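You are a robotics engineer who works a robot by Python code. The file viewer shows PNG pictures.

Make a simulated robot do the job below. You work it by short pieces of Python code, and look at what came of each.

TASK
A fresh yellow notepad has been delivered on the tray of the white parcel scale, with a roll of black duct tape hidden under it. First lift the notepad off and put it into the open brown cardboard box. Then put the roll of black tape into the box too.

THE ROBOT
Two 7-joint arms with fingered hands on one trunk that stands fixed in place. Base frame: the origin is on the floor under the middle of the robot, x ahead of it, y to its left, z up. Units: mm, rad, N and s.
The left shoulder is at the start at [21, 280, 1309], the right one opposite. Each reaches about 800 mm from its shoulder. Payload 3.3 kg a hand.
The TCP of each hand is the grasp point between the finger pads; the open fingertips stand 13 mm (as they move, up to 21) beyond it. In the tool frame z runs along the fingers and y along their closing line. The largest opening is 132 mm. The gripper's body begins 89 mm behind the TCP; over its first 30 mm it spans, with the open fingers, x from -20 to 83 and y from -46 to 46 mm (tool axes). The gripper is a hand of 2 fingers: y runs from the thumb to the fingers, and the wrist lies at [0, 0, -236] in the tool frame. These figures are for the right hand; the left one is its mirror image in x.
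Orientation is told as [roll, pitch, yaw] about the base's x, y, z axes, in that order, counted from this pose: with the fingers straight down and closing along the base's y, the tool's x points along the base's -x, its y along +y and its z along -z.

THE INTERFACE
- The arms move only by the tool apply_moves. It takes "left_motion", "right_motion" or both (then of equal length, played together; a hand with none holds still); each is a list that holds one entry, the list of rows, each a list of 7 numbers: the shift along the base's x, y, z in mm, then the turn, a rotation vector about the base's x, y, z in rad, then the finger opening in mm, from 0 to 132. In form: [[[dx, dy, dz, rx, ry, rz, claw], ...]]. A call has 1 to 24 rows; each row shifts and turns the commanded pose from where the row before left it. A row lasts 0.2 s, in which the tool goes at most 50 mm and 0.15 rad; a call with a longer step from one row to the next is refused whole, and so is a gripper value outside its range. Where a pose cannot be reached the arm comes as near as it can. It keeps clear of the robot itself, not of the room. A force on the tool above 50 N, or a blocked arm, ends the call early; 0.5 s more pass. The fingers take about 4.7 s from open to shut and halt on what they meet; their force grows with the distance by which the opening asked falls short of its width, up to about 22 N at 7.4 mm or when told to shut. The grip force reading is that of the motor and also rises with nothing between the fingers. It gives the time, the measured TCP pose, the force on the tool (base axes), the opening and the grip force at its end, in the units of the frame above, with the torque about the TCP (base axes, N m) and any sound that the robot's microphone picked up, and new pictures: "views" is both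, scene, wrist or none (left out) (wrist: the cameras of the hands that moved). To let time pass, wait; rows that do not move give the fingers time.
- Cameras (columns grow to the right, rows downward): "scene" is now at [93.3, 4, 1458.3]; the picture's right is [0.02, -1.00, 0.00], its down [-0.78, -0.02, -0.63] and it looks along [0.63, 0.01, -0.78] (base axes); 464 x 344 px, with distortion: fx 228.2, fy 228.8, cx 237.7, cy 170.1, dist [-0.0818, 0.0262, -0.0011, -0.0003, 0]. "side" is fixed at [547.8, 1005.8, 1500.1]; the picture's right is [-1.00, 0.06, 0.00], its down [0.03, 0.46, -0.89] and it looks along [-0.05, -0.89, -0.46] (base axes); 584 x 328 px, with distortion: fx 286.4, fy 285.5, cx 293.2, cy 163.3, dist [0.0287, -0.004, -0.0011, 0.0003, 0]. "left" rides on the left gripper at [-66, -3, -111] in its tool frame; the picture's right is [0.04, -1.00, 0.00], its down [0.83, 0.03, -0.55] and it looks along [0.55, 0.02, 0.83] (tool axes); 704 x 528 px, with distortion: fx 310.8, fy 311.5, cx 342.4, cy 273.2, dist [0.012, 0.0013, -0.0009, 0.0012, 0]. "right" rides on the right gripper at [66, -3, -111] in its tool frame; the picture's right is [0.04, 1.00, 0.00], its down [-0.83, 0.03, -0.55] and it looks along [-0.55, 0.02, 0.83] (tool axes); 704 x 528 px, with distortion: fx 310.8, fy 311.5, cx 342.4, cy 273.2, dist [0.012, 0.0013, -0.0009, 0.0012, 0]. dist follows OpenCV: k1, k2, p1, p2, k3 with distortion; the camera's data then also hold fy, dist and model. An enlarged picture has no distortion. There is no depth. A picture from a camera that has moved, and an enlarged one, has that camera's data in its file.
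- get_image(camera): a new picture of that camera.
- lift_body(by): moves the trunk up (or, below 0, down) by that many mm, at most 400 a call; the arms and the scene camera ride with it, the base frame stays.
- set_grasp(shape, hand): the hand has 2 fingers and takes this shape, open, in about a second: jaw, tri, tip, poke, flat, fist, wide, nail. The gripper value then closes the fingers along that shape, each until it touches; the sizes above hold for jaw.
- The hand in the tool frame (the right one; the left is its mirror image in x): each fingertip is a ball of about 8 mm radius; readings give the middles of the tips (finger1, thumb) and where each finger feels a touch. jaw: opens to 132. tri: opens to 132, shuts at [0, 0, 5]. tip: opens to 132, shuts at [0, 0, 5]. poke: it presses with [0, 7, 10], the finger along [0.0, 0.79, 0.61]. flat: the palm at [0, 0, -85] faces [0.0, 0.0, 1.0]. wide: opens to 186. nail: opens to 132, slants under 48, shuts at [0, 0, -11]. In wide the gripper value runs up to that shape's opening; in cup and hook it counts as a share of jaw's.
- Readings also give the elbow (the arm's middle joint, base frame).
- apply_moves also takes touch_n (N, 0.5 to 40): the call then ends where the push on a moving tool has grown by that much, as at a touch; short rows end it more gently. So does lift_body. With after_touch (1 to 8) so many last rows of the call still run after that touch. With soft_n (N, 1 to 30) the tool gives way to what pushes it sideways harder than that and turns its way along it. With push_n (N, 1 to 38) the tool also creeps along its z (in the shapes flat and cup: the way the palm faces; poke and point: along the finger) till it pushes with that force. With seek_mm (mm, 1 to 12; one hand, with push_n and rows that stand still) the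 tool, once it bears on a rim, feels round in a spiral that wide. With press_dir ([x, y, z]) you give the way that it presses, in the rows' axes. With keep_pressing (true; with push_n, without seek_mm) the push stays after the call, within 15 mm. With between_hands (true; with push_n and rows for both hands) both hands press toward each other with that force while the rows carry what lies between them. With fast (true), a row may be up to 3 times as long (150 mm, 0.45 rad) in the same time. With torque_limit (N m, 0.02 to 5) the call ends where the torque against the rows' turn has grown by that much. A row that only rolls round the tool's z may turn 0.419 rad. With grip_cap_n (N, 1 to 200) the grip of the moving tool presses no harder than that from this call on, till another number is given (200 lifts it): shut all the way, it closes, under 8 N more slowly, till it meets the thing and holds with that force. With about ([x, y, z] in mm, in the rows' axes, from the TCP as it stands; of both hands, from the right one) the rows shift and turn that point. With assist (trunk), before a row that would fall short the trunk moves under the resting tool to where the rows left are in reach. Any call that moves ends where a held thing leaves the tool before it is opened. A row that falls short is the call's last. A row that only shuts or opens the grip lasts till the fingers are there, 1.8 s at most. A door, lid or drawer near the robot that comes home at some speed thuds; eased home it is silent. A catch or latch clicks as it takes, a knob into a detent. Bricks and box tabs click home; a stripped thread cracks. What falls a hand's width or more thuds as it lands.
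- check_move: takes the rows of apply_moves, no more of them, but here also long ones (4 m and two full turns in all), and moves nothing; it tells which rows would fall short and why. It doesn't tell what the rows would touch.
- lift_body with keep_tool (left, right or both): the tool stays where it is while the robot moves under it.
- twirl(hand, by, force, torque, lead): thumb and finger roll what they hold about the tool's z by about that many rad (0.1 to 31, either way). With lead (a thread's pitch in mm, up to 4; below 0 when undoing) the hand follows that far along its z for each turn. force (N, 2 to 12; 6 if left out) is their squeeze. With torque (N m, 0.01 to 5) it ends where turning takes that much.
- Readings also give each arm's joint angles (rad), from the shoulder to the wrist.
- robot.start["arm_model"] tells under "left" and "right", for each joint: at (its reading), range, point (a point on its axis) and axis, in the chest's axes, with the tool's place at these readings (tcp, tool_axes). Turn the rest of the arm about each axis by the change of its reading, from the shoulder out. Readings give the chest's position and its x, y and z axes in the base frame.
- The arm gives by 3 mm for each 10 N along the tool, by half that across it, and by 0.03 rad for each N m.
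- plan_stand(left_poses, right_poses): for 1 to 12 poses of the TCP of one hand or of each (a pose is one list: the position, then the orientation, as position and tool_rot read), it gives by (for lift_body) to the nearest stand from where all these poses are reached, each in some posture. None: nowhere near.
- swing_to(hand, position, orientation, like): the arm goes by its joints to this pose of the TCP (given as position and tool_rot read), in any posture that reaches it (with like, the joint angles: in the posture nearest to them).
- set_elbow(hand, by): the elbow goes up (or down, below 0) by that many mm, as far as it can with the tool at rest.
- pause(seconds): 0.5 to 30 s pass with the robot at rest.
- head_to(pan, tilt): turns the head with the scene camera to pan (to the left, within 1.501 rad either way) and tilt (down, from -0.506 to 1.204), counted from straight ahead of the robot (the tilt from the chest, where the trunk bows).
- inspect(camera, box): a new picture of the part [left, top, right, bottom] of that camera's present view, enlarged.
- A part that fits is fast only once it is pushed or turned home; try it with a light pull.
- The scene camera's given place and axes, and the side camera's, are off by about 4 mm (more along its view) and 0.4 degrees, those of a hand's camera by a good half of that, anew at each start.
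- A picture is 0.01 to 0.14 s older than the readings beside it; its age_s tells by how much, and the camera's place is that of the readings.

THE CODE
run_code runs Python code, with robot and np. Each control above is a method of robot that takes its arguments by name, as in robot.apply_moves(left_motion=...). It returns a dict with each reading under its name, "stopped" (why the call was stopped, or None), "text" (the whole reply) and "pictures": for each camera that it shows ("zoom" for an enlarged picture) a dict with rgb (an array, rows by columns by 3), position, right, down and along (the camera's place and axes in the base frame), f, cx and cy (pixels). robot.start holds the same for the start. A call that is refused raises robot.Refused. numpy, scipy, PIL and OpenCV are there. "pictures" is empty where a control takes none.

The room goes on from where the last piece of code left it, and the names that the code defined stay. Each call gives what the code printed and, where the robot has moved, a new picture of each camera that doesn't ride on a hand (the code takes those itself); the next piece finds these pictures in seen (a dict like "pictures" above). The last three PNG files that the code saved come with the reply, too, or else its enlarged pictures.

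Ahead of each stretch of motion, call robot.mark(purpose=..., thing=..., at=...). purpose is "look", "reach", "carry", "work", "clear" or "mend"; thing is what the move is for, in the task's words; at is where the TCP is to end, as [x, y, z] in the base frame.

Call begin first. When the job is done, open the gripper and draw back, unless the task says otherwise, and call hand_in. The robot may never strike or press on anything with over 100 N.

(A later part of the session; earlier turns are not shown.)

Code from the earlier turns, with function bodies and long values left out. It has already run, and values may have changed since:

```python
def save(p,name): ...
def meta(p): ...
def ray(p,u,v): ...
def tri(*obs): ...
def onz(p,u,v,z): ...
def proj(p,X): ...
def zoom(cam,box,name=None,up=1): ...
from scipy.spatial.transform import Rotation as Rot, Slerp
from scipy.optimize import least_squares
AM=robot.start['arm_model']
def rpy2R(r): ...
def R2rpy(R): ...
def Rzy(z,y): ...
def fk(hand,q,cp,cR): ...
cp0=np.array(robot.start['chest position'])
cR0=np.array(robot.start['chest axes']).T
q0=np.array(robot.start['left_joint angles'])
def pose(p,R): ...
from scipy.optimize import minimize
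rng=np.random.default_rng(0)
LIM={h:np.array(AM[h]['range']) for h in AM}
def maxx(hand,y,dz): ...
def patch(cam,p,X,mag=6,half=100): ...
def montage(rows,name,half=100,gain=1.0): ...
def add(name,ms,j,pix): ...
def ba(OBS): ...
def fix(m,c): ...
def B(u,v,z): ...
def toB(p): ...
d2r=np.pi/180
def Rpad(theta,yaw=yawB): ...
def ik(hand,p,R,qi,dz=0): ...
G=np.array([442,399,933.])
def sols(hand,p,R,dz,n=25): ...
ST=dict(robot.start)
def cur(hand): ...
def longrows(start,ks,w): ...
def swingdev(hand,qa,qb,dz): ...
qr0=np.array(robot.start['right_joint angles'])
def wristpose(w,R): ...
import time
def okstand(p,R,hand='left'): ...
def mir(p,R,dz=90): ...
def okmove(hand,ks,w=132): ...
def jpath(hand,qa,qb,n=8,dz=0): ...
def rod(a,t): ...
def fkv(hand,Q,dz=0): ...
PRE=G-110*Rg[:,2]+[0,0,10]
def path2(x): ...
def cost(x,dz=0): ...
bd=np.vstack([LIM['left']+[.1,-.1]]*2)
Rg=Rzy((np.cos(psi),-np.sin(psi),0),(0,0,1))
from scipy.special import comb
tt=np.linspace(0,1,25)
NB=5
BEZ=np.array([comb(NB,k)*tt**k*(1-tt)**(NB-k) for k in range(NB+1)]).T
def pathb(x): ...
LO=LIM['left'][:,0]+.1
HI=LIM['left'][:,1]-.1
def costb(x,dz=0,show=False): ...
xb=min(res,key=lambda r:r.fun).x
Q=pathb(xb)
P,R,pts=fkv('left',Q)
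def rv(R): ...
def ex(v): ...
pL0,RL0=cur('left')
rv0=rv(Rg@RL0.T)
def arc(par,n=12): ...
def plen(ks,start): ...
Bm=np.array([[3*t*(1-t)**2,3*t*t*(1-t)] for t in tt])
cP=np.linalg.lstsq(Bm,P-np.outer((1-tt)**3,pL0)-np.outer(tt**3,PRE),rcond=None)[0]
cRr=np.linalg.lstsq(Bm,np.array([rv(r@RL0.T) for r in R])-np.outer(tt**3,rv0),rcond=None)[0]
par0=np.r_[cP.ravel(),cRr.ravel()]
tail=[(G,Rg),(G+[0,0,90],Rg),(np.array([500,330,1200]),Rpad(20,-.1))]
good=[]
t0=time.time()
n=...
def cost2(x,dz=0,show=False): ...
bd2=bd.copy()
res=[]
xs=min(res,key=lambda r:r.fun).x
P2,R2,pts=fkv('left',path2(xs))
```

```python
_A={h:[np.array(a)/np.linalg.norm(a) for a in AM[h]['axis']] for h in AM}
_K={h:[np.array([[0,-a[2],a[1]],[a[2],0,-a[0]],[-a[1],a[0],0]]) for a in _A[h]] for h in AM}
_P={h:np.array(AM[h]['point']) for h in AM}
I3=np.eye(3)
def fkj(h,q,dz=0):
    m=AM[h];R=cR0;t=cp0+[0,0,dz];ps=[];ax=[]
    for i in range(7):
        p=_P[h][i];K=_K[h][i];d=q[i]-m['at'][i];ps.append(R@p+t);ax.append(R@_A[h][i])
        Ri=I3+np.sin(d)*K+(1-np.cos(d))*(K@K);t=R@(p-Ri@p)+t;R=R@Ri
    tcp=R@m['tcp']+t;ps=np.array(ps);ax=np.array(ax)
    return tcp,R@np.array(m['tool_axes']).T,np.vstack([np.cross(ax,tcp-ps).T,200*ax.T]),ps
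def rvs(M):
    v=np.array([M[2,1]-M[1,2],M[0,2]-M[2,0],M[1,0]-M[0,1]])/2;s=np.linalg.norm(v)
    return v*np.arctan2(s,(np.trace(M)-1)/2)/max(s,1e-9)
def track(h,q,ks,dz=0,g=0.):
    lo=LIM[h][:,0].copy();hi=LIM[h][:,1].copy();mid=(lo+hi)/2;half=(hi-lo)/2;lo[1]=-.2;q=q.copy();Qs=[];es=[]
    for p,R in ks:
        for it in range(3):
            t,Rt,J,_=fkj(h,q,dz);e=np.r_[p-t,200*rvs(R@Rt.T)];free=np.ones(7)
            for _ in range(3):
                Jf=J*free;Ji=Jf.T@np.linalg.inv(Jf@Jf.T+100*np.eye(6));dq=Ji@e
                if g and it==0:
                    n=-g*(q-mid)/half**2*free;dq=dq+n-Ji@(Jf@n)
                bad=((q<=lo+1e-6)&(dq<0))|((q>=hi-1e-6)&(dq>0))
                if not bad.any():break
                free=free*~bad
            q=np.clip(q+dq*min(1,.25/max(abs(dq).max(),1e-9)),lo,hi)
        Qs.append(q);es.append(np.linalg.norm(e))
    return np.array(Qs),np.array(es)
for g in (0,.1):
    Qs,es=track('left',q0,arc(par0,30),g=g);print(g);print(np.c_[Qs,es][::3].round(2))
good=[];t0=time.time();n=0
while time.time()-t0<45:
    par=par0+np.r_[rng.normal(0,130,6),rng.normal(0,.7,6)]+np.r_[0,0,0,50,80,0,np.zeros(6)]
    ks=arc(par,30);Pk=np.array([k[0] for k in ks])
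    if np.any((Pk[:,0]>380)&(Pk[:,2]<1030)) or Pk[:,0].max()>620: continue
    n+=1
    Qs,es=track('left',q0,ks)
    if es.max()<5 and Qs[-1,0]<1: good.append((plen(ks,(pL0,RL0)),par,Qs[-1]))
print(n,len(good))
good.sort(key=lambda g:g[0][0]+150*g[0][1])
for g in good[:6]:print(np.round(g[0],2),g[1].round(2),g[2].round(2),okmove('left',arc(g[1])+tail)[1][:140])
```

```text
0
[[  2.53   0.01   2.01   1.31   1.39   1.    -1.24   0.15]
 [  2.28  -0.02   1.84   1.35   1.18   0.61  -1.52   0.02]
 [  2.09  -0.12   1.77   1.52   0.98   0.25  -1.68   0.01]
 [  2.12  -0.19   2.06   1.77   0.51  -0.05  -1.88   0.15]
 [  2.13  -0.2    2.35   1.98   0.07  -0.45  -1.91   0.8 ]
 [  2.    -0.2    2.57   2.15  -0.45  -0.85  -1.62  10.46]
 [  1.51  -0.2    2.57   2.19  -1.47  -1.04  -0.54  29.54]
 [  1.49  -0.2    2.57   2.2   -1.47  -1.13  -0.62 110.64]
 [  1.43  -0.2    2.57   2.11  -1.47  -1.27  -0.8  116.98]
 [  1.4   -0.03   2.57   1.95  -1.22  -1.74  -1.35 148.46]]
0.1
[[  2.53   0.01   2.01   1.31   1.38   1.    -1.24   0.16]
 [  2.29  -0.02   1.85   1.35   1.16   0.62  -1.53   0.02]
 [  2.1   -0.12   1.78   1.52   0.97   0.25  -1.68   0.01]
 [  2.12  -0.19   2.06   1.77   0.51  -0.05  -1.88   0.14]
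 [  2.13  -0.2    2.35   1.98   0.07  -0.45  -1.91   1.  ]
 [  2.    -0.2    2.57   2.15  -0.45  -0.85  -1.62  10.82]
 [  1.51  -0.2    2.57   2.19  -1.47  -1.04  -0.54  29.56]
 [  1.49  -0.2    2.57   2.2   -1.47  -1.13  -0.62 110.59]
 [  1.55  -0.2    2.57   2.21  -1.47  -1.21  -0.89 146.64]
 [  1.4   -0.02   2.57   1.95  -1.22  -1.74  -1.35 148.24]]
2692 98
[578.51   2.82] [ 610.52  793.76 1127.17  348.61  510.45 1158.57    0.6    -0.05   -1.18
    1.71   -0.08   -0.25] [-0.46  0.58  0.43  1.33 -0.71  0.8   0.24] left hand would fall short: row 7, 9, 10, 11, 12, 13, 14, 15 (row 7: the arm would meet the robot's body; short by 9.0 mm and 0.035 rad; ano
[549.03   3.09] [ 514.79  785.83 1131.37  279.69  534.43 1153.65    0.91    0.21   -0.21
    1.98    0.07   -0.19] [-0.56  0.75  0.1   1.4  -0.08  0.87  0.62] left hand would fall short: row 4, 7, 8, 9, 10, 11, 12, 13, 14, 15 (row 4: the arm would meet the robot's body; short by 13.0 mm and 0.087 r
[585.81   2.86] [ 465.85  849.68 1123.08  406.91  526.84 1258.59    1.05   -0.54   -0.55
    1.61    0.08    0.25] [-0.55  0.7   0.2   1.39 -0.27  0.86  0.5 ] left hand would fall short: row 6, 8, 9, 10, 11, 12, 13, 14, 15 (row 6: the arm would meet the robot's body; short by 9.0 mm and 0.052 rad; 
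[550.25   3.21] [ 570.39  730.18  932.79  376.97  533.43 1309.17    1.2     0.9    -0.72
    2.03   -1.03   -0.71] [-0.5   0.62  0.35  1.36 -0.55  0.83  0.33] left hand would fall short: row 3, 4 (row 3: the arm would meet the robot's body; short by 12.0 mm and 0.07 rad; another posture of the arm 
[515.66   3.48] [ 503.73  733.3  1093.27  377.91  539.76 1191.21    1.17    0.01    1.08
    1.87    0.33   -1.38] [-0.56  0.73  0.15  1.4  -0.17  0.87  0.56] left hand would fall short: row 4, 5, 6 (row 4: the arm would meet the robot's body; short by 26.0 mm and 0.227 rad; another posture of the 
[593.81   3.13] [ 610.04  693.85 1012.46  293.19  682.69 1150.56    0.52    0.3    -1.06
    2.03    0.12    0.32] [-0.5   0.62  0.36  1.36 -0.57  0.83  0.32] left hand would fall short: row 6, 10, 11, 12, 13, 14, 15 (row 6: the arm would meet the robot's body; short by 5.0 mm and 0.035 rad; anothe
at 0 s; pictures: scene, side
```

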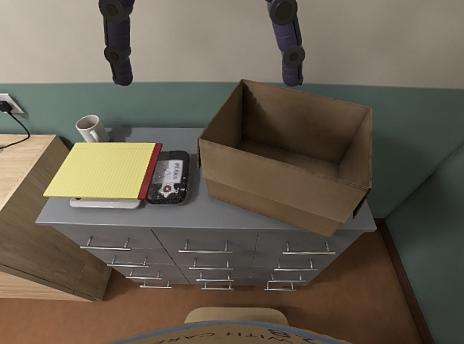

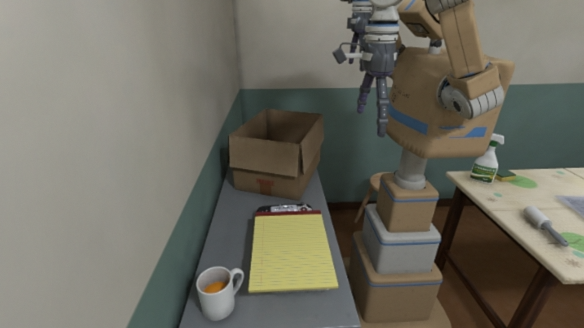

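```python
def carc(par):
    ks=arc(par,30);Pk=np.array([k[0] for k in ks]);Wk=np.array([k[0]-236*k[1][:,2] for k in ks])
    Qs,es=track('left',q0,ks);L,A=plen(ks,(pL0,RL0))
    pen=np.clip(np.minimum(Pk[:,0]-365,1060-Pk[:,2]),0,None).max()+np.clip(np.minimum(Wk[:,0]-300,1060-Wk[:,2]),0,None).max()+max(0,Pk[:,0].max()-600)
    return L+150*A+10*pen+10*max(0,es.max()-2)+3000*max(0,-.04-Qs[:,1].min())+1000*(Qs[-1,0]>1)+1000*max(0,Qs[:,3].max()-2.3)+300*max(0,Qs[-1,2]-.3)
pop=sorted([(carc(g[1]),i) for i,g in enumerate(good)]);pop=[(c,good[i][1]) for c,i in pop[:12]]
t0=time.time()
while time.time()-t0<45:
    a,b,c=[pop[i][1] for i in rng.choice(len(pop),3,replace=False)]
    par=pop[rng.integers(4)][1]+.5*(b-c)+np.r_[rng.normal(0,12,6),rng.normal(0,.07,6)]
    pop.append((carc(par),par));pop.sort(key=lambda a:a[0]);pop=pop[:12]
par=pop[0][1];print(pop[0][0],par.round(2),plen(arc(par,30),(pL0,RL0)))
ks=arc(par,30);Qs,es=track('left',q0,ks)
for k,q in list(zip(ks,Qs))[2::3]:print(k[0].round(),k[1][:,2].round(2),q.round(2),fkj('left',q)[3][3].round())
print(okmove('left',arc(par)+tail))
```

```text
1257.934014773479 [320.23 791.82 918.87 373.13 692.86 981.43   0.16  -0.16   0.06   2.1
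  -0.96  -0.25] (np.float64(631.7797761857544), np.float64(2.8070964682303576))
[ 344.  529. 1205.] [ 0.06  0.1  -0.99] [ 2.31 -0.02  1.74  1.6   1.27  0.65 -1.66] [ 242.  302. 1500.]
[ 341.  597. 1125.] [ 0.16  0.27 -0.95] [ 2.08  0.02  1.72  1.77  1.08  0.22 -1.91] [ 278.  315. 1445.]
[ 342.  642. 1065.] [ 0.29  0.46 -0.84] [ 1.87  0.03  1.81  1.91  0.9  -0.27 -2.  ] [ 300.  318. 1387.]
[ 344.  664. 1023.] [ 0.44  0.62 -0.65] [ 1.62 -0.    1.97  1.99  0.57 -0.79 -1.81] [ 312.  305. 1312.]
[347. 667. 994.] [ 0.59  0.69 -0.42] [ 1.47  0.11  2.5   1.92 -0.66 -1.08 -1.15] [ 305.  328. 1256.]
[350. 651. 976.] [ 0.74  0.65 -0.18] [ 0.99  0.1   2.56  1.62 -1.47 -0.88 -0.43] [ 248.  323. 1129.]
[352. 620. 965.] [0.86 0.5  0.01] [ 0.53 -0.01  2.14  1.37 -1.46 -0.41 -0.26] [ 152.  300. 1048.]
[352. 574. 958.] [0.96 0.26 0.11] [ 0.19  0.05  1.75  1.16 -1.46 -0.04 -0.28] [  70.  321. 1024.]
[349. 515. 952.] [ 0.99 -0.06  0.1 ] [-0.05  0.19  1.33  1.06 -1.46  0.25 -0.28] [  12.  362. 1029.]
[342. 445. 943.] [ 0.91 -0.42  0.  ] [-0.18  0.4   0.91  1.06 -1.46  0.44 -0.23] [ -11.  415. 1052.]
(True, 'every row is in reach')
at 0 s; pictures: scene, side
```

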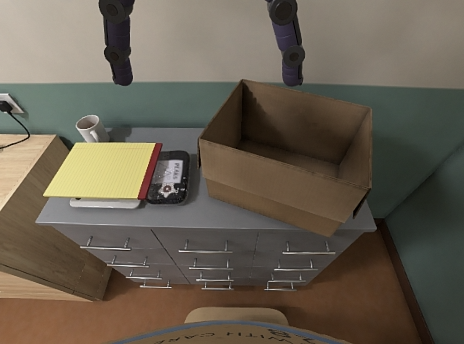

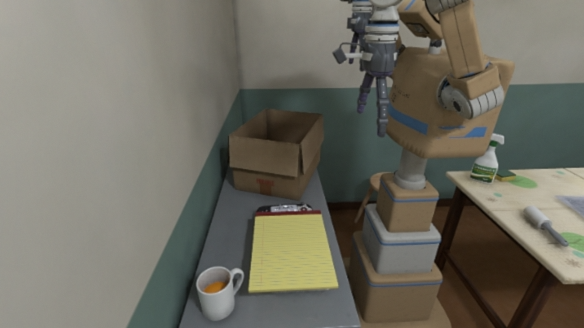

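```python
pR0,RR0=cur('right')
offR=pR0-fk('right',qr0,cp0,cR0)[0]
dqR=np.array([-.3,1.0,0,0,0,0,0])
def rpath(n): return [(p+offR,R) for p,R in jpath('right',qr0,qr0+dqR,n)]
print([k[0].round() for k in rpath(5)],fk('right',qr0+dqR,cp0,cR0)[2].round())
S=178
def padpose(u,v,z,th): return B(u,v-S*np.cos(th*d2r),z+S*np.sin(th*d2r)),Rpad(th)
chain=[(G,Rg),(G+[-5,0,90],Rg),(np.array([470,330,1170]),Rpad(12,-.1)),(np.array([510,130,1240]),Rpad(25,-.25)),padpose(168,220,1140,38),padpose(168,245,1060,50),padpose(168,262,972,53),wristpose(B(58,40,1260),Rpad(68))]
kl=arc(par)+chain;kr=rpath(12);kr=kr+[kr[-1]]*len(chain)
print(robot.check_move(left_motion=[longrows(cur('left'),kl,40)],right_motion=[longrows(cur('right'),kr,132)])['text'])
def dense(start,ks,dl=20,da=.1):
    out=[];p0,Ra=start
    for p1,Rb in ks:
        w=rv(Rb@Ra.T);n=int(max(1,np.ceil(np.linalg.norm(p1-p0)/dl),np.ceil(np.linalg.norm(w)/da)))
        out+=[(p0+(p1-p0)*t,ex(w*t)@Ra) for t in np.arange(1,n+1)/n];p0,Ra=p1,Rb
    return out
q=Qs[-1];st=(PRE,Rg)
for k in chain:
    Qq,es=track('left',q,dense(st,[k]));q=Qq[-1];st=k;ps=fkj('left',q)[3]
    print(k[0].round(),es.max().round(1),q.round(2),ps[3].round(),toB(ps[5]))
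```

```text
[array([ 316.,  -11., 1392.]), array([ 349.,  -61., 1414.]), array([ 379., -121., 1423.]), array([ 402., -186., 1420.]), array([ 416., -255., 1405.])] [[  21. -214. 1309.]
 [  21. -280. 1309.]
 [  69. -337. 1355.]
 [ 204. -454. 1457.]
 [ 397. -467. 1508.]
 [ 413. -432. 1567.]
 [ 413. -391. 1530.]]
left hand would fall short: row 20 (row 20: the arm would meet the robot's body; short by 32.0 mm and 0.14 rad; the last pose is in reach with the trunk moved by 50.0 mm; with assist the robot looks for a place from which the rows are in reach)
left fingertips at the last pose, as now bent (base frame): [[591.0, -128.0, 1086.0], [461.0, -80.0, 1030.0]]
right fingertips at the last pose, as now bent (base frame): [[460.0, -214.0, 1446.0], [370.0, -294.0, 1360.0]]
[442. 399. 933.] 0.0 [ 0.06  0.33  0.75  0.98 -1.29  0.29 -0.25] [  55.  393. 1041.] [-298.6 -368.5  933.1]
[ 437.  399. 1023.] 0.0 [ 0.02  0.22  0.94  1.52 -1.37  0.08  0.16] [  43.  365. 1030.] [-296.8 -373.2 1023.1]
[ 470  330 1170] 0.0 [ 0.27  0.45  0.68  2.08 -1.47 -0.22  1.13] [ 109.  424. 1070.] [-268.3 -310.6 1214.6]
[ 510  130 1240] 0.2 [ 0.99  0.49 -0.26  2.03 -1.47 -0.52  1.86] [ 252.  411. 1187.] [-130.1 -179.  1330.5]
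[ 485.  -95. 1250.] 0.1 [ 1.42 -0.03 -0.76  1.51 -1.41 -0.66  2.11] [ 311.  252. 1285.] [  68.1  -89.  1381.4]
[ 533. -113. 1196.] 0.1 [ 1.52 -0.16 -0.83  0.9  -1.26 -0.48  1.81] [ 306.  212. 1312.] [  68.1   -7.1 1360.4]
[ 555. -121. 1114.] 1.3 [ 1.52 -0.2  -1.21  0.69 -1.   -0.16  1.78] [ 301.  196. 1304.] [  67.6   25.1 1284.7]
[ 526.  -99. 1062.] 7.0 [ 1.73 -0.2  -2.01  0.82 -0.66  0.46  2.46] [ 300.  197. 1340.] [  53.4   31.  1257.2]
at 0 s; pictures: scene, side
```

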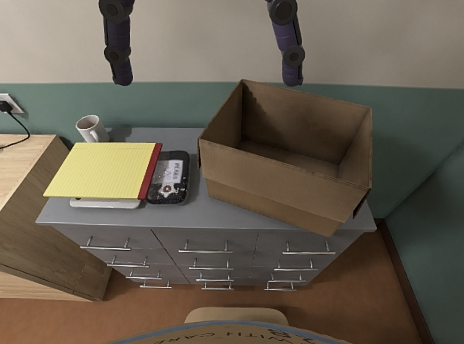

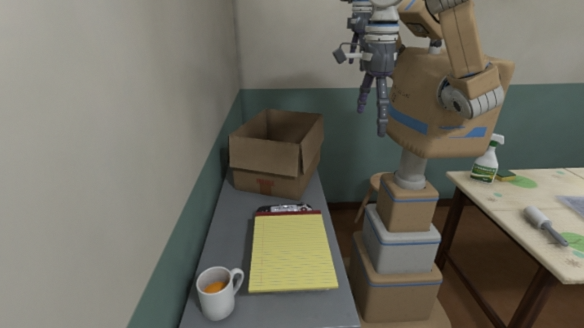

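```python
def resample(start,ks,dl=40,da=.12,n=None):
    d=[start]+dense(start,ks,2,.006)
    s=np.r_[0,np.cumsum([max(np.linalg.norm(a[0]-b[0])/dl,np.linalg.norm(rvs(a[1]@b[1].T))/da) for a,b in zip(d,d[1:])])]
    n=n or max(1,int(np.ceil(s[-1])));out=[]
    for x in np.linspace(0,s[-1],n+1)[1:]:
        i=min(np.searchsorted(s,x),len(d)-1);i=max(i,1);t=(x-s[i-1])/max(s[i]-s[i-1],1e-9)
        out.append((d[i-1][0]+(d[i][0]-d[i-1][0])*t,ex(t*rvs(d[i][1]@d[i-1][1].T))@d[i-1][1]))
    return out
def upd(r):
    ST.update({k:v for k,v in r.items() if k!='pictures'})
    print('stopped',r['stopped'],'t',r['time_s'])
    for k in ['position','tool_rot','contact_force','torque','width','gripper_force','joint angles','elbow']: print(' ',k,r.get('left_'+k))
    for l in r['text'].split('\n'):
        if not l.startswith(('left_position','left_tool','left_contact','left_torque','left_width','left_gripper','left_joint','left_elbow','left_shape','right_','time_s','head pan','chest axes')): print(' ',l)
    return r
PRE=G-110*Rg[:,2]+[0,0,3]
kl=resample(cur('left'),arc(par,40),49,.148);print(len(kl))
kr=resample(cur('right'),rpath(12),n=len(kl))
rl=longrows(cur('left'),kl,42);rr=longrows(cur('right'),kr,132)
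if len(kl)<=24:
    c=robot.check_move(left_motion=[rl],right_motion=[rr])['text'];print(c)
    if c.startswith('every'):
        robot.mark(purpose='reach',thing='yellow notepad',at=[float(v) for v in G])
        r=upd(robot.apply_moves(left_motion=[rl],right_motion=[rr],views='wrist'));L1=r['pictures']['left'];save(L1,'l.png')
        CMD=(PRE,Rg)
```

```text
22
every row is in reach
left fingertips at the last pose, as now bent (base frame): [[346.0, 442.0, 1010.0], [346.0, 442.0, 861.0]]
right fingertips at the last pose, as now bent (base frame): [[461.0, -214.0, 1446.0], [370.0, -294.0, 1360.0]]
stopped None t 5.0
  position [342.4, 443.1, 932.2]
  tool_rot [1.566, -0.003, -2.012]
  contact_force [0.3, -0.2, 0.4]
  torque [0.01, 0.0, 0.02]
  width 41.5
  gripper_force 0.2
  joint angles [-0.182, 0.421, 0.878, 1.002, -1.463, 0.464, -0.283]
  elbow [-11.1, 420.7, 1053.6]
  left_fingertips: [[0.0, 29.0, 5.3], [-0.2, -28.7, 5.6]]
  left joints allow a turn about the tool's z of: [4.363, -3.142]
  right joints allow a turn about the tool's z of: [6.109, -0.524]
  trunk travel left (down, up): [-590.0, 171.0]
  chest position: [5.1, 0.5, 1307.7]
at 5 s; pictures: scene, side, l.png
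```

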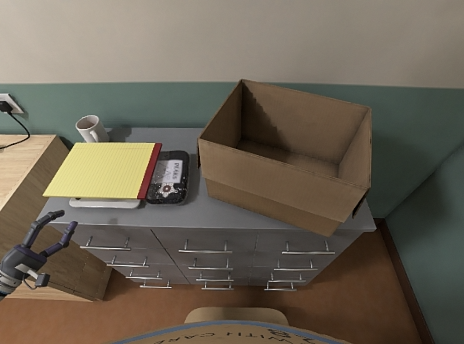

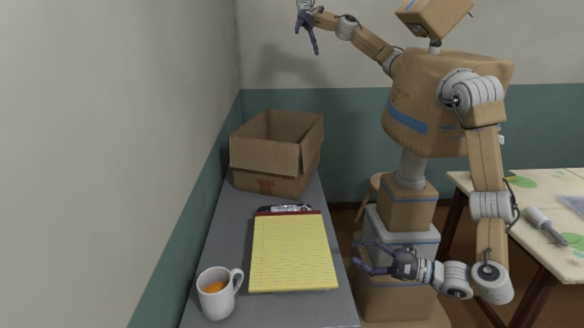

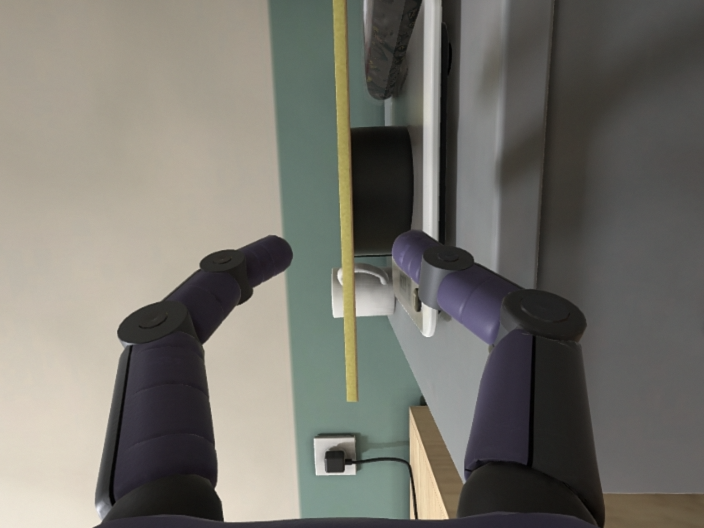

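```python
def onplane(p,u,v,X,n):
    o,d=ray(p,u,v);return o+d*((np.array(X)-o)@n)/(d@n)
p,R=cur('left')
for nm,uv,xo in [('distal ctr',(448,258),-10),('distal out',(474,260),-10),('mid ctr',(543,313),-12),('mid out',(586,322),-12),('tip',(410,246),0),('tip in',(392,250),0),('d in',(422,298),0),('m in',(490,345),0),('p in',(470,455),0),('p out',(598,480),-10)]:
    print(nm,(R.T@(onplane(L1,*uv,p+xo*R[:,0],R[:,0])-p)).round(1))
print(meta(L1))
ex_=np.array([1.,0,0])
for uv in [(346,402),(357,401),(337,150),(351,150),(332,5),(347,5)]:print('pad',onplane(L1,*uv,(412.5,0,0),ex_).round(1))
for uv in [(432,150),(440,150)]:print('scale',onplane(L1,*uv,(414,0,0),ex_).round(1))
print('table',onplane(L1,500,150,(365.3,0,0),ex_).round(1))
for z in (880,882,884):print('tape',onz(L1,413,190,z))
for uv in [(380,127),(380,257)]:
    o,d=ray(L1,*uv);print(o,np.degrees(np.arctan2(d[1],d[0])))
za=zoom('left',[270,90,570,350],'za.png');print(meta(za))
zb=zoom('side',[330,190,540,320],'zb.png',2);print(meta(zb))
```

```text
distal ctr [-10.  -35.  -19.9]
distal out [-10.  -43.  -21.8]
mid ctr [-12.  -49.5 -51.1]
mid out [-12.  -57.6 -54.8]
tip [  0.  -27.8   7.4]
tip in [ -0.  -19.7   4.5]
d in [ -0.  -25.4 -28.6]
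m in [ -0.  -39.4 -50.2]
p in [ -0.  -24.2 -78.9]
p out [-10.  -39.1 -87.7]
{'position': array([214. , 430.9, 931.3]), 'right': array([ 0.0139,  0.0378, -0.9992]), 'down': array([-0.1459,  0.9886,  0.0354]), 'along': array([0.9892, 0.1453, 0.0192]), 'f': 310.8, 'cx': 342.4, 'cy': 273.2, 'fy': 311.5, 'dist': array([ 0.012 ,  0.0013, -0.0009,  0.0012,  0.    ]), 'model': 'radial', 'age_s': 0.033}
pad [412.5 549.3 936.1]
pad [412.5 548.8 928.5]
pad [412.5 384.4 935.6]
pad [412.5 384.7 927.1]
pad [412.5 306.5 935.4]
pad [412.5 306.9 926.9]
scale [414.  386.6 877.8]
scale [414.  386.8 872.9]
table [365.3 398.8 859.9]
tape [458.4 405.  880. ]
tape [448.8 406.  882. ]
tape [439.3 407.  884. ]
[214.  430.9 931.3] -16.419977249417773
[214.  430.9 931.3] 5.6342002998655785
{'position': array([214. , 430.9, 931.3]), 'right': array([ 0.0139,  0.0378, -0.9992]), 'down': array([-0.1459,  0.9886,  0.0354]), 'along': array([0.9892, 0.1453, 0.0192]), 'f': 631.4, 'cx': 196.5, 'cy': 369.0, 'age_s': 0.033}
{'position': array([ 547.8, 1005.8, 1500.1]), 'right': array([-0.9984,  0.0565,  0.    ]), 'down': array([ 0.0261,  0.4606, -0.8872]), 'along': array([-0.0501, -0.8858, -0.4614]), 'f': 723.3, 'cx': -60.0, 'cy': -67.1, 'age_s': 0.017}
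at 5 s; pictures: za.png, zb.png
```

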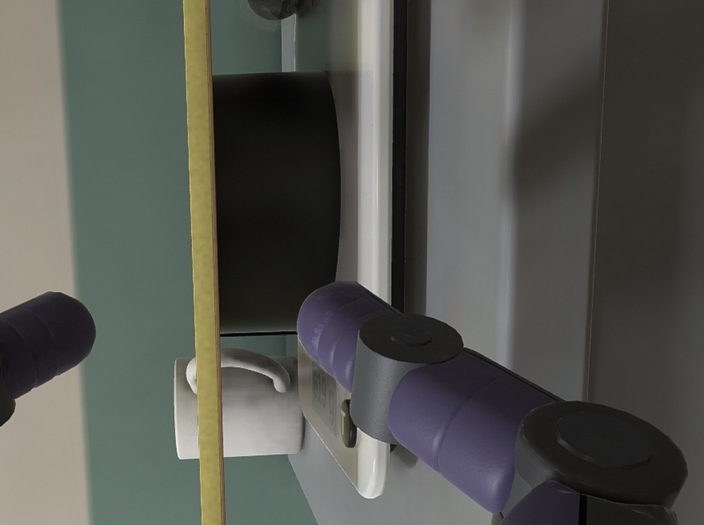

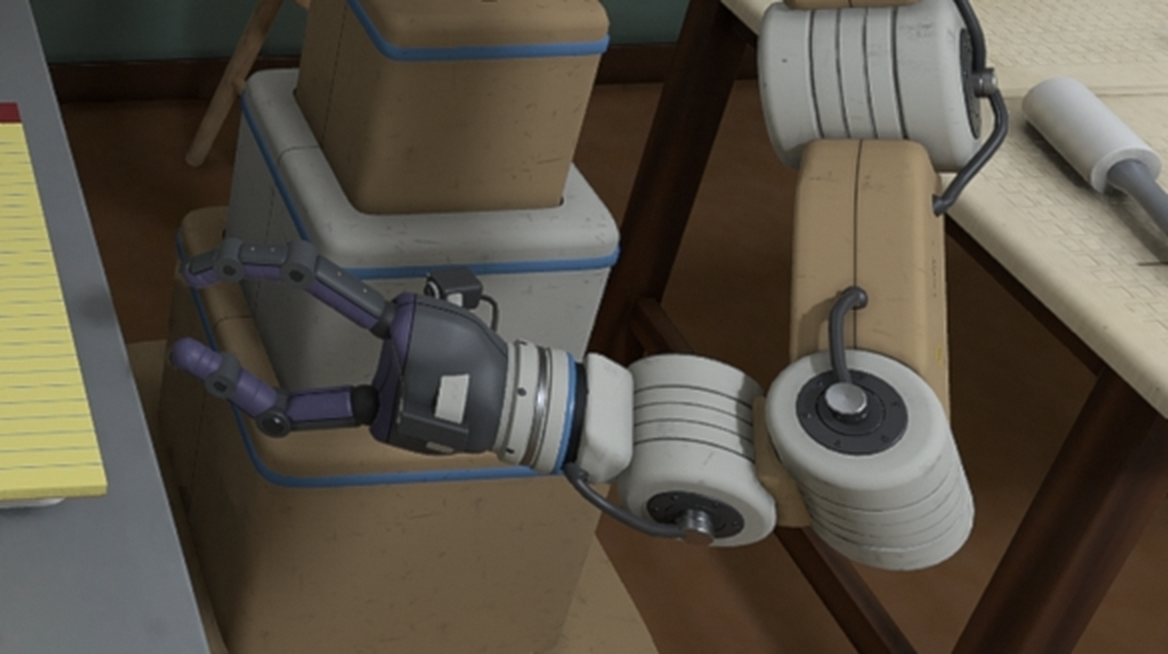

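```python
def go(ks,w,dl=40,da=.12,n=None,start=None,check=True,extra=0,**kw):
    st=start or cur('left')
    kk=resample(st,ks,dl,da,n);ws=w if np.ndim(w) else [w]*len(kk)
    rows=[r[:6]+[float(x)] for r,x in zip(longrows(st,kk,0),ws)]
    rows+=[[0,0,0,0,0,0,float(ws[-1])]]*extra
    assert len(rows)<=24,len(rows)
    if check:
        c=robot.check_move(left_motion=[rows])['text']
        if not c.startswith('every'): print(c);return None
    return upd(robot.apply_moves(left_motion=[rows],**kw))
G=np.array([441.5,401.5,932.5])
r=go([(G,Rg)],28,dl=14,views='wrist');L2=r['pictures']['left'];save(L2,'l.png')
zb=zoom('side',[270,220,410,310],'zb.png',2)
```

```text
stopped None t 7.8
  position [439.0, 401.2, 935.2]
  tool_rot [1.574, 0.002, -2.006]
  contact_force [-0.1, -0.9, -0.6]
  torque [0.0, -0.03, 0.0]
  width 28.9
  gripper_force 0.1
  joint angles [-0.04, 0.384, 0.578, 1.105, -1.105, 0.443, -0.089]
  elbow [32.1, 405.1, 1045.3]
  left_fingertips: [[0.1, 21.6, 5.5], [-0.4, -22.5, 4.4]]
  left joints allow a turn about the tool's z of: [4.363, -3.316]
  trunk travel left (down, up): [-590.0, 171.0]
  chest position: [6.0, -0.0, 1308.4]
at 8 s; pictures: scene, side, l.png, zb.png
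```

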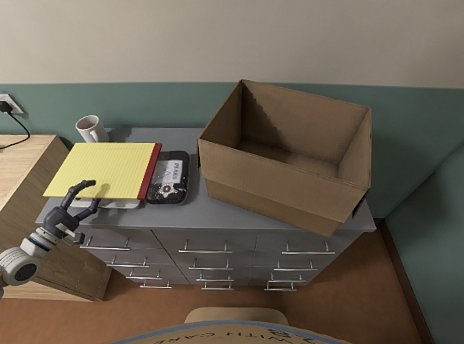

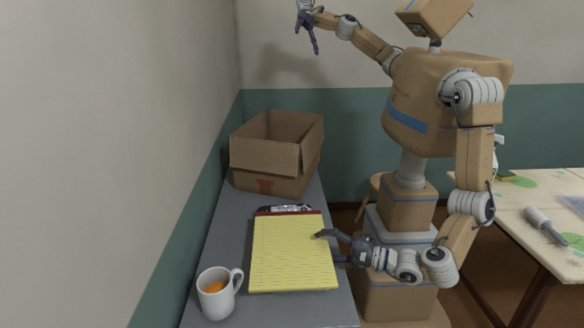

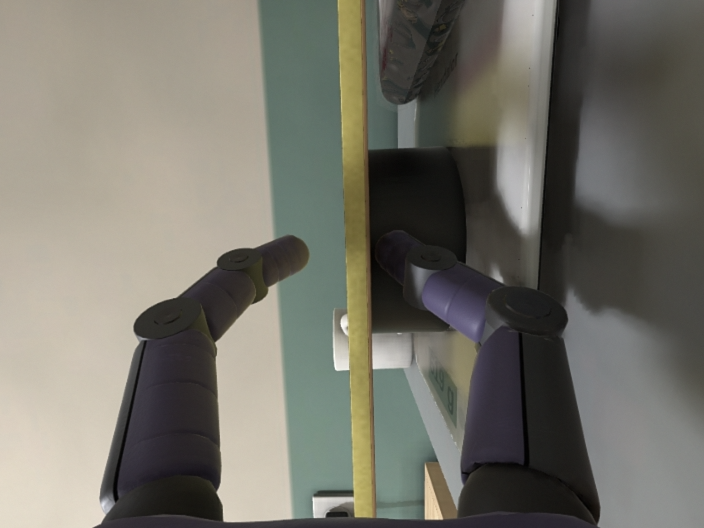

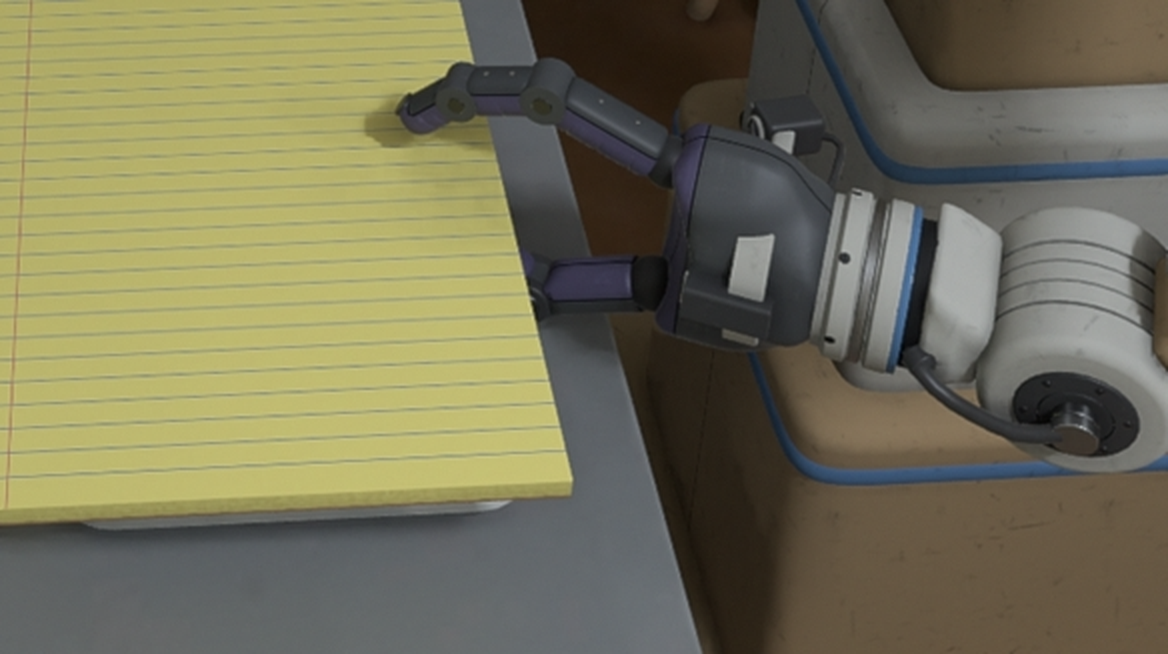

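```python
A=[];b=[]
for p_,uv,sg in [(L1,(380,127),1),(L1,(380,257),-1),(L2,(410,147.5),1),(L2,(410,332.5),-1)]:
    o,d=ray(p_,*uv);d=d[:2]/np.linalg.norm(d[:2]);n=np.array([-d[1],d[0]])*sg
    A.append([n[0],n[1],-1]);b.append(n@o[:2])
print(np.linalg.lstsq(np.array(A),np.array(b),rcond=None)[:2])
for uv in [(345,250),(370,250),(339,10),(364,10),(353,500),(374,500)]:print('pad',onplane(L2,*uv,(412.5,0,0),ex_).round(1))
print(onplane(L2,466,245,(460,0,0),ex_))
zc=zoom('left',[390,345,510,435],'zc.png')
```

```text
(array([531.3451, 400.7832,  61.2296]), array([0.3571]))
pad [412.5 395.1 933.8]
pad [412.5 395.3 925.7]
pad [412.5 326.4 933.1]
pad [412.5 326.8 925.9]
pad [412.5 486.3 934.2]
pad [412.5 486.3 926.6]
[460.     398.4139 877.7177]
at 8 s; pictures: zc.png
```

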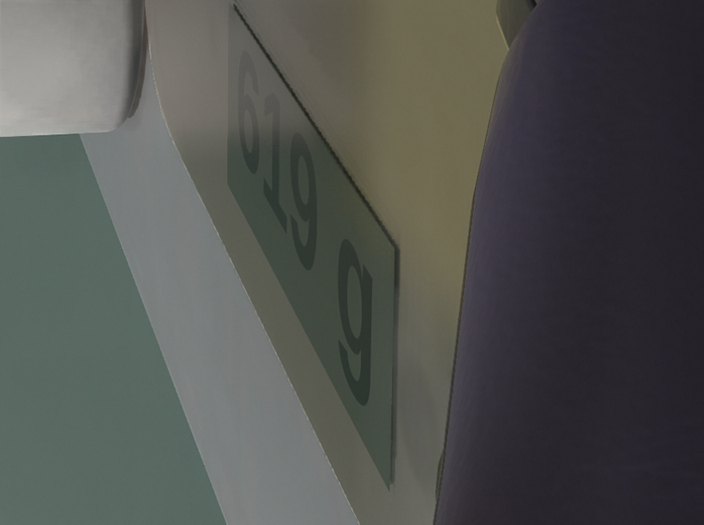

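```python
robot.mark(purpose='reach',thing='yellow notepad',at=[443.5,401,930.5])
r=upd(robot.apply_moves(left_motion=[[[2.3,0,-2.4,0,0,0,24],[2.2,0,-2.3,0,0,0,18],[0,0,0,0,0,0,0],[0,0,0,0,0,0,0]]],views='wrist'));L3=r['pictures']['left'];save(L3,'l.png')
```

```text
stopped None t 9.3
  position [445.6, 401.8, 931.5]
  tool_rot [1.574, 0.002, -2.006]
  contact_force [0.8, -0.1, -0.2]
  torque [-0.05, -0.01, 0.0]
  width 14.0
  gripper_force 21.7
  joint angles [-0.017, 0.4, 0.552, 1.054, -1.098, 0.464, -0.11]
  elbow [37.4, 409.4, 1049.9]
  left_mean force: [0.37, -0.02, 0.01]
  left_fingertips: [[0.3, 8.3, 1.8], [-0.3, -10.6, 2.1]]
  left_touch: [[-0.2, 3.2, 1.7], [-0.2, -4.2, 2.3]]
  left joints allow a turn about the tool's z of: [4.538, -3.316]
  trunk travel left (down, up): [-590.0, 171.0]
  chest position: [6.3, -0.0, 1308.4]
at 9 s; pictures: scene, side, l.png
```

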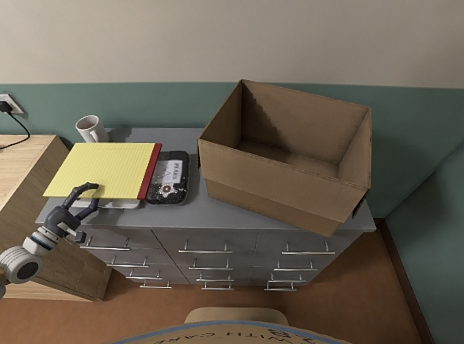

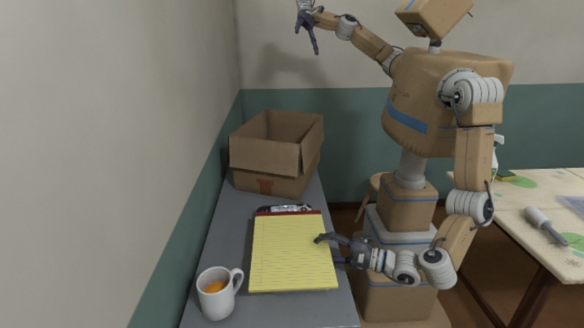

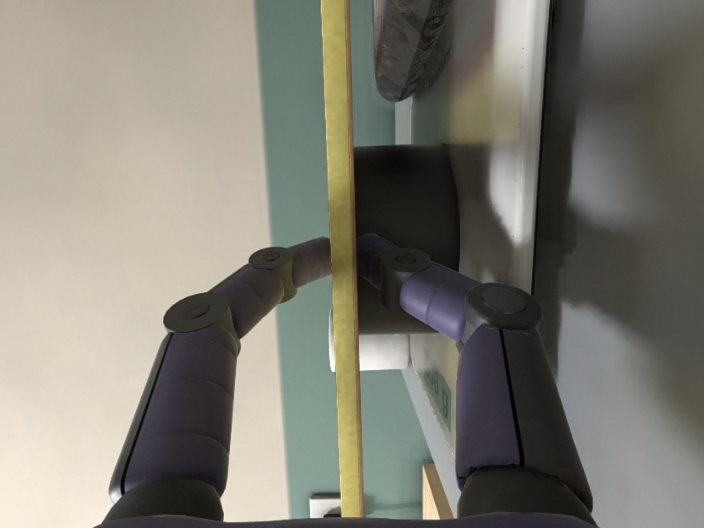

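```python
robot.mark(purpose='carry',thing='yellow notepad',at=[555,-121,1014])
r=upd(robot.apply_moves(left_motion=[[[0,0,d,0,0,0,0] for d in (4,6,8,8,8,8,6,0,0,0)]],views='wrist'));L4=r['pictures']['left'];save(L4,'l.png')
zb=zoom('side',[220,180,430,320],'zb.png',2)
```

```text
stopped None t 11.6
  position [445.1, 401.4, 978.7]
  tool_rot [1.572, 0.001, -2.006]
  contact_force [-0.7, -0.3, -3.5]
  torque [-0.04, 0.14, -0.03]
  width 12.1
  gripper_force 21.8
  joint angles [-0.072, 0.34, 0.675, 1.353, -1.117, 0.314, 0.08]
  elbow [20.8, 396.1, 1041.6]
  left_mean force: [0.25, -0.18, -2.91]
  left_fingertips: [[0.0, 8.6, 3.3], [0.1, -9.3, 2.0]]
  left_touch: [[-0.8, 4.2, 1.3], [1.3, -4.9, 4.1]]
  left joints allow a turn about the tool's z of: [4.014, -3.142]
  trunk travel left (down, up): [-590.0, 171.0]
  chest position: [6.4, 0.2, 1308.4]
at 12 s; pictures: scene, side, l.png, zb.png
```

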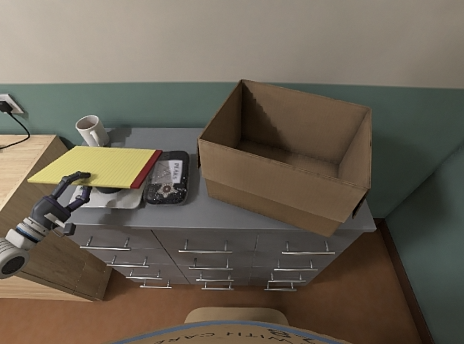

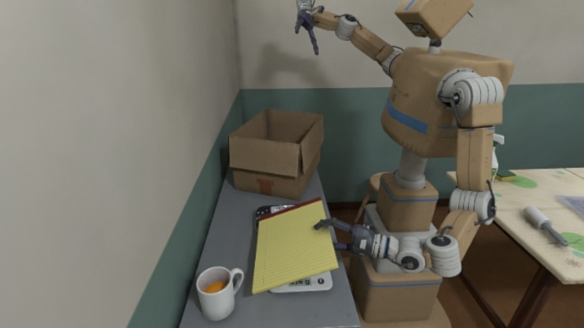

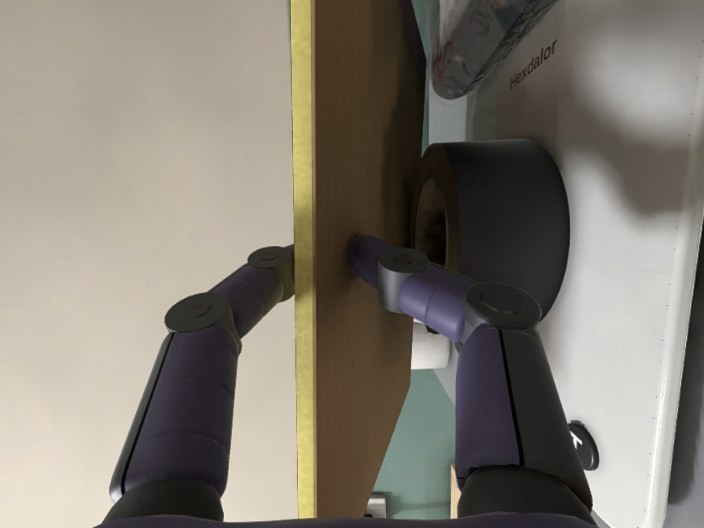

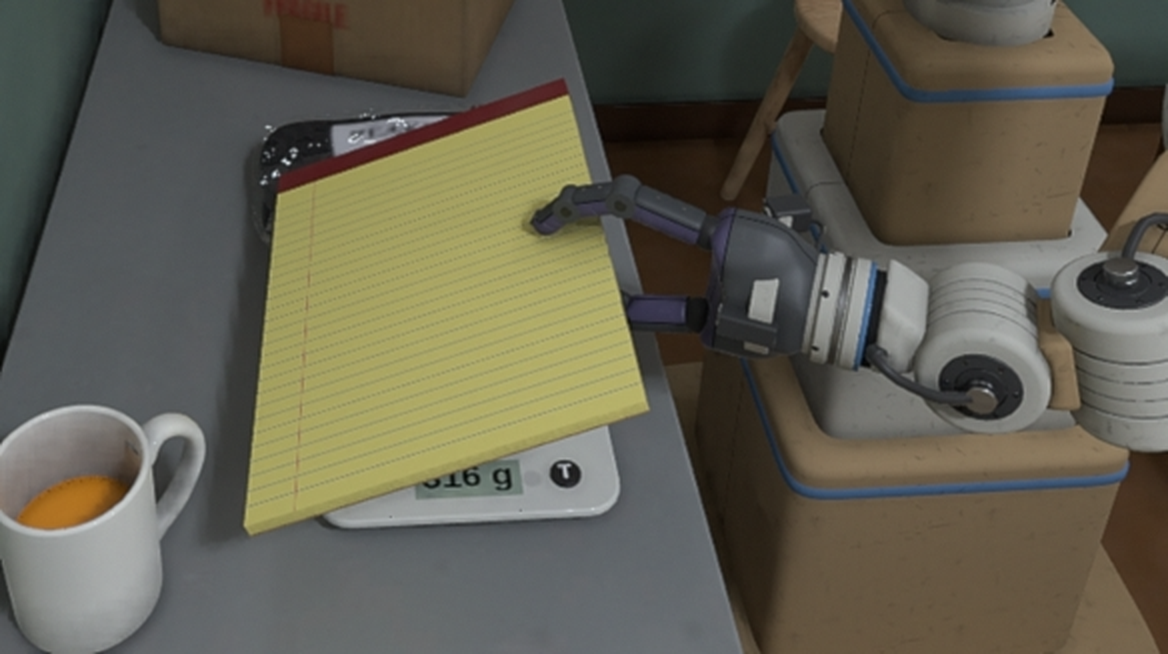

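```python
r=go([(np.array([445,401,1010]),Rpad(0,0)),(np.array([450,395,1100]),Rpad(14,0))],0,dl=14,views='wrist');L5=r['pictures']['left'];save(L5,'l.png')
zb=zoom('side',[220,140,430,280],'zb.png',2);zc=zoom('scene',[0,60,180,195],'zc.png',2)
```

```text
stopped None t 14.0
  position [449.9, 395.1, 1098.8]
  tool_rot [1.353, -0.099, -1.994]
  contact_force [0.5, 0.1, -2.7]
  torque [0.0, 0.22, -0.02]
  width 10.8
  gripper_force 22.0
  joint angles [-0.056, 0.517, 0.733, 1.967, -1.196, -0.077, 0.906]
  elbow [25.9, 439.1, 1067.9]
  left_fingertips: [[0.0, 8.6, 3.3], [0.1, -9.3, 2.0]]
  left_touch: [[-1.4, 4.6, 1.8], [0.6, -4.8, 4.2]]
  left joints allow a turn about the tool's z of: [4.014, -2.094]
  trunk travel left (down, up): [-590.0, 171.0]
  chest position: [6.4, 0.5, 1308.3]
at 14 s; pictures: scene, side, l.png, zb.png, zc.png
```

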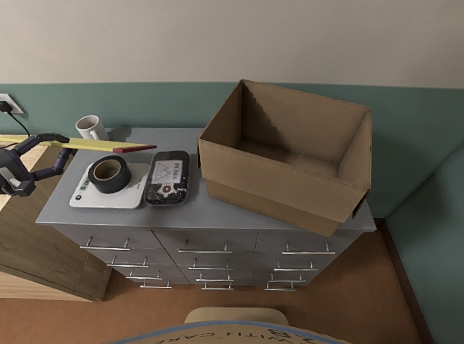

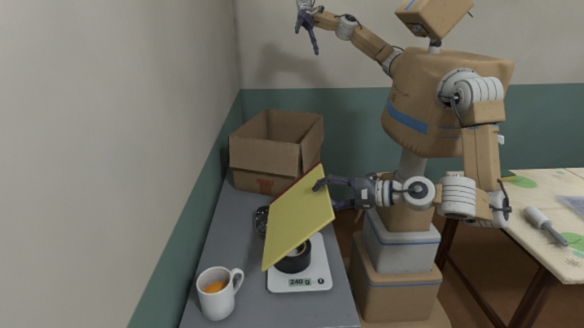

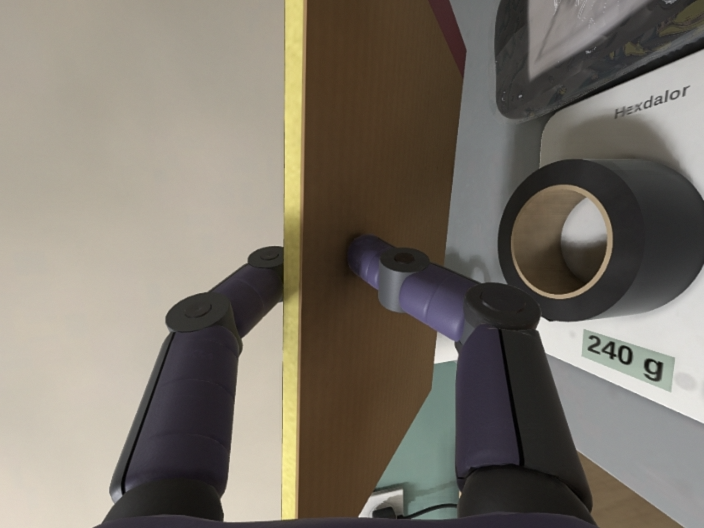

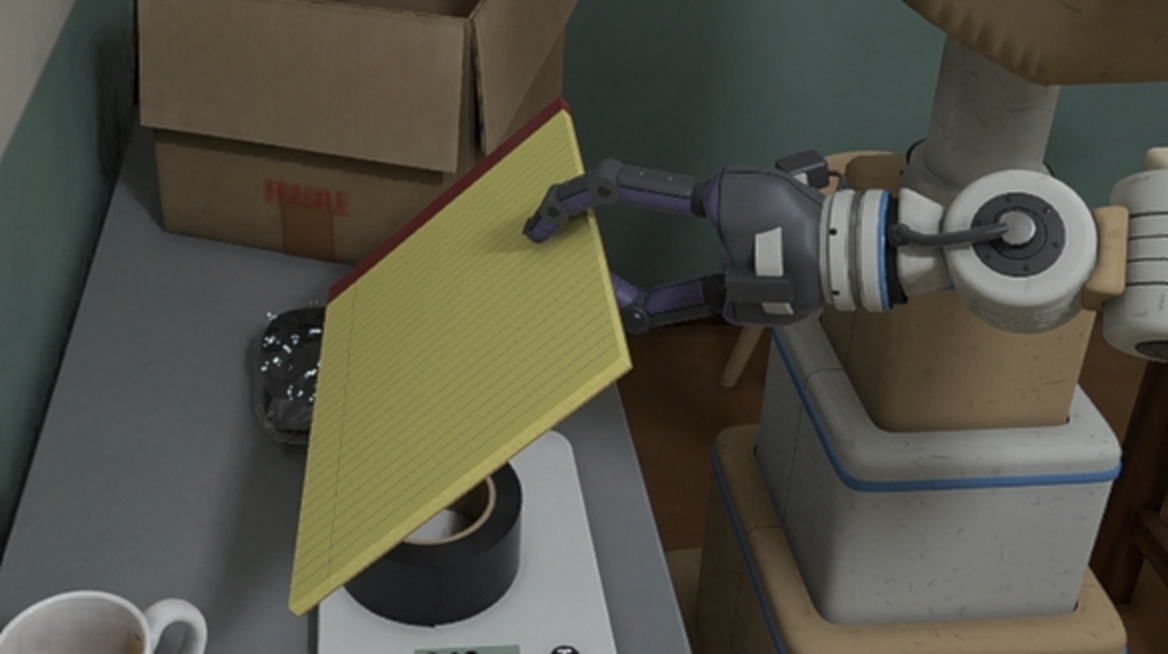

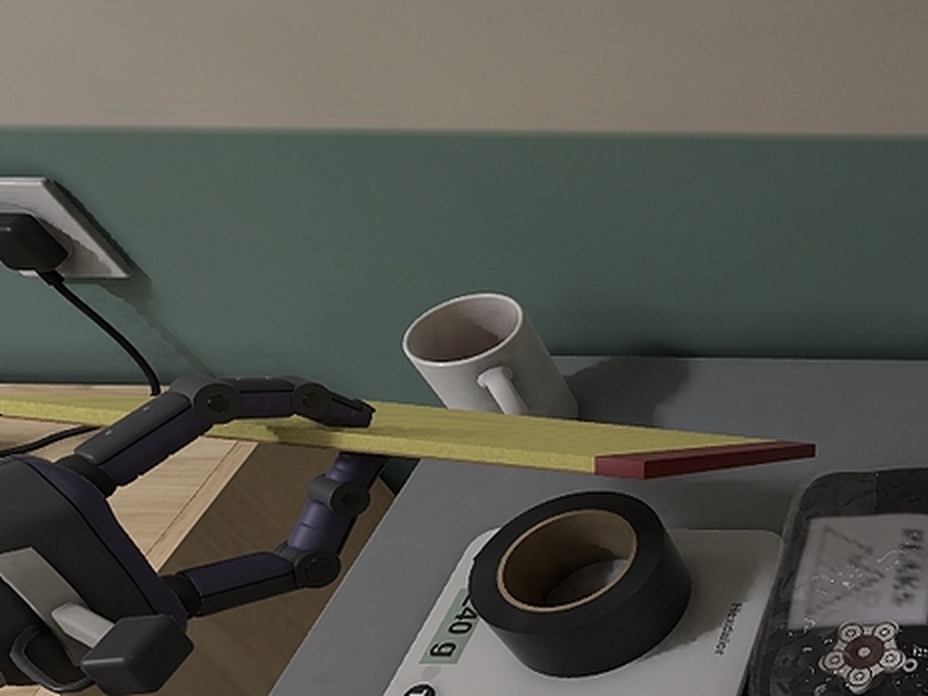

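```python
CORN={'NL':(0,297),'NR':(0,0),'FL':(210,297),'FR':(210,0)}
def cpt(n): return np.array(CORN[n[1:]]+((8 if n[0]=='t' else 0),),float)
def fitpad(obs,x0):
    def res(x):
        return np.concatenate([(proj(p,x[:3]+ex(x[3:])@cpt(n))-np.array(uv))/p['f']*500 for p,n,uv in obs])
    s=least_squares(res,x0);print('res',s.fun.round(1));return s.x[:3],ex(s.x[3:])
h=lambda u,v:(u/2,v/2)
zbf,zcf=fix(zb,'side'),fix(zc,'scene')
obs=[(zbf,'tNL',h(622,360)),(zbf,'bNL',h(632,366)),(zbf,'tFL',h(290,606)),(zbf,'bFL',h(299,613)),(zbf,'tNR',h(560,99)),(zbf,'tFR',h(329,292)),
(zcf,'tNR',h(645,460)),(zcf,'bNR',h(645,478)),(zcf,'tFR',h(815,443)),(zcf,'bFR',h(814,457)),(L5,'bFR',(466,54)),(L5,'bFL',(431,388))]
pp,Rp=fitpad(obs,np.array([420,250,1120,0,.7,0]))
p,R=cur('left');print(Rot.from_matrix(Rp).as_euler('ZYX',degrees=True),'tcp in pad',Rp.T@(p-pp))
TP=(R.T@(pp-p),R.T@Rp)
print('tape top',tri((L5,561,242),(zcf,*h(566,561))))
for z in(926,928,930):print(onz(L5,561,242,z),onz(zcf,*h(566,561),z))
```

```text
res [-0.6 -0.8  0.   1.2 -1.4  2.9 -0.3  3.8 -0.9 -0.3 -0.8  0.5  1.1  0.3
  0.9  0.4 -0.3  0.9 -0.2  0.3 -1.1 -2.9 -1.9  2.6]
[ 1.2883 43.2975  5.8214] tcp in pad [ 31.9175 150.049    1.3614]
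tape top (array([513.5, 400.6, 925.2]), [2.7, 2.7])
[509.2 400.  926. ] [516.4 401.8 926. ]
[507.3 399.8 928. ] [514.8 400.3 928. ]
[505.5 399.7 930. ] [513.2 398.8 930. ]
at 14 s; pictures: none, as the robot has not moved
```

```python
def online(p,u,v,X,a):
    o,d=ray(p,u,v);s=np.linalg.lstsq(np.c_[a,-d],o-X,rcond=None)[0];return s[0].round(1),np.linalg.norm(X+a*s[0]-o-d*s[1]).round(1)
zold=fix({**meta(zb),'f':723.3,'cx':-60.0,'cy':-67.1},'side')
qq=np.array([-0.182, 0.421, 0.878, 1.002, -1.463, 0.464, -0.283]);t,Rt,J,ps=fkj('left',qq);ax=J[3:].T/200;ps=ps+np.array([342.4,443.1,932.2])-t
print(ps.round(),ax[4],ax[5])
print('j5 top',online(zold,*h(855,412),ps[4],ax[4]),'j5 bottom',online(zold,*h(892,505),ps[4],ax[4]),'j6 face',online(zold,*h(697,516),ps[5],ax[5]))
for uv in[(767,410),(945,425)]:
    X=onplane(zold,*h(*uv),ps[4]+[0,0,36],ax[4]);print('r5',np.linalg.norm((X-ps[4])[:2]))
for uv in[(775,520),(618,490),(700,545)]:
    c=ps[5]+ax[5]*np.sign(ax[5][1])*32;X=onplane(zold,*h(*uv),c,ax[5]);print('r6',np.linalg.norm(X-c))
zd=zoom('side',[330,130,540,260],'zd.png',2)
```

```text
[[  23.  214. 1308.]
 [  23.  280. 1308.]
 [   8.  315. 1229.]
 [  -7.  419. 1052.]
 [  75.  578.  964.]
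 [ 128.  544.  933.]
 [ 178.  520.  933.]] [0.5131 0.034  0.8577] [-0.4075 -0.8698  0.2783]
j5 top (np.float64(44.2), np.float64(3.8)) j5 bottom (np.float64(-31.7), np.float64(5.1)) j6 face (np.float64(-28.7), np.float64(2.4))
r5 42.75574664586108
r5 18.375483555977677
r6 36.22645531391863
r6 34.57237067117493
r6 20.938772966731186
at 14 s; pictures: zd.png
```

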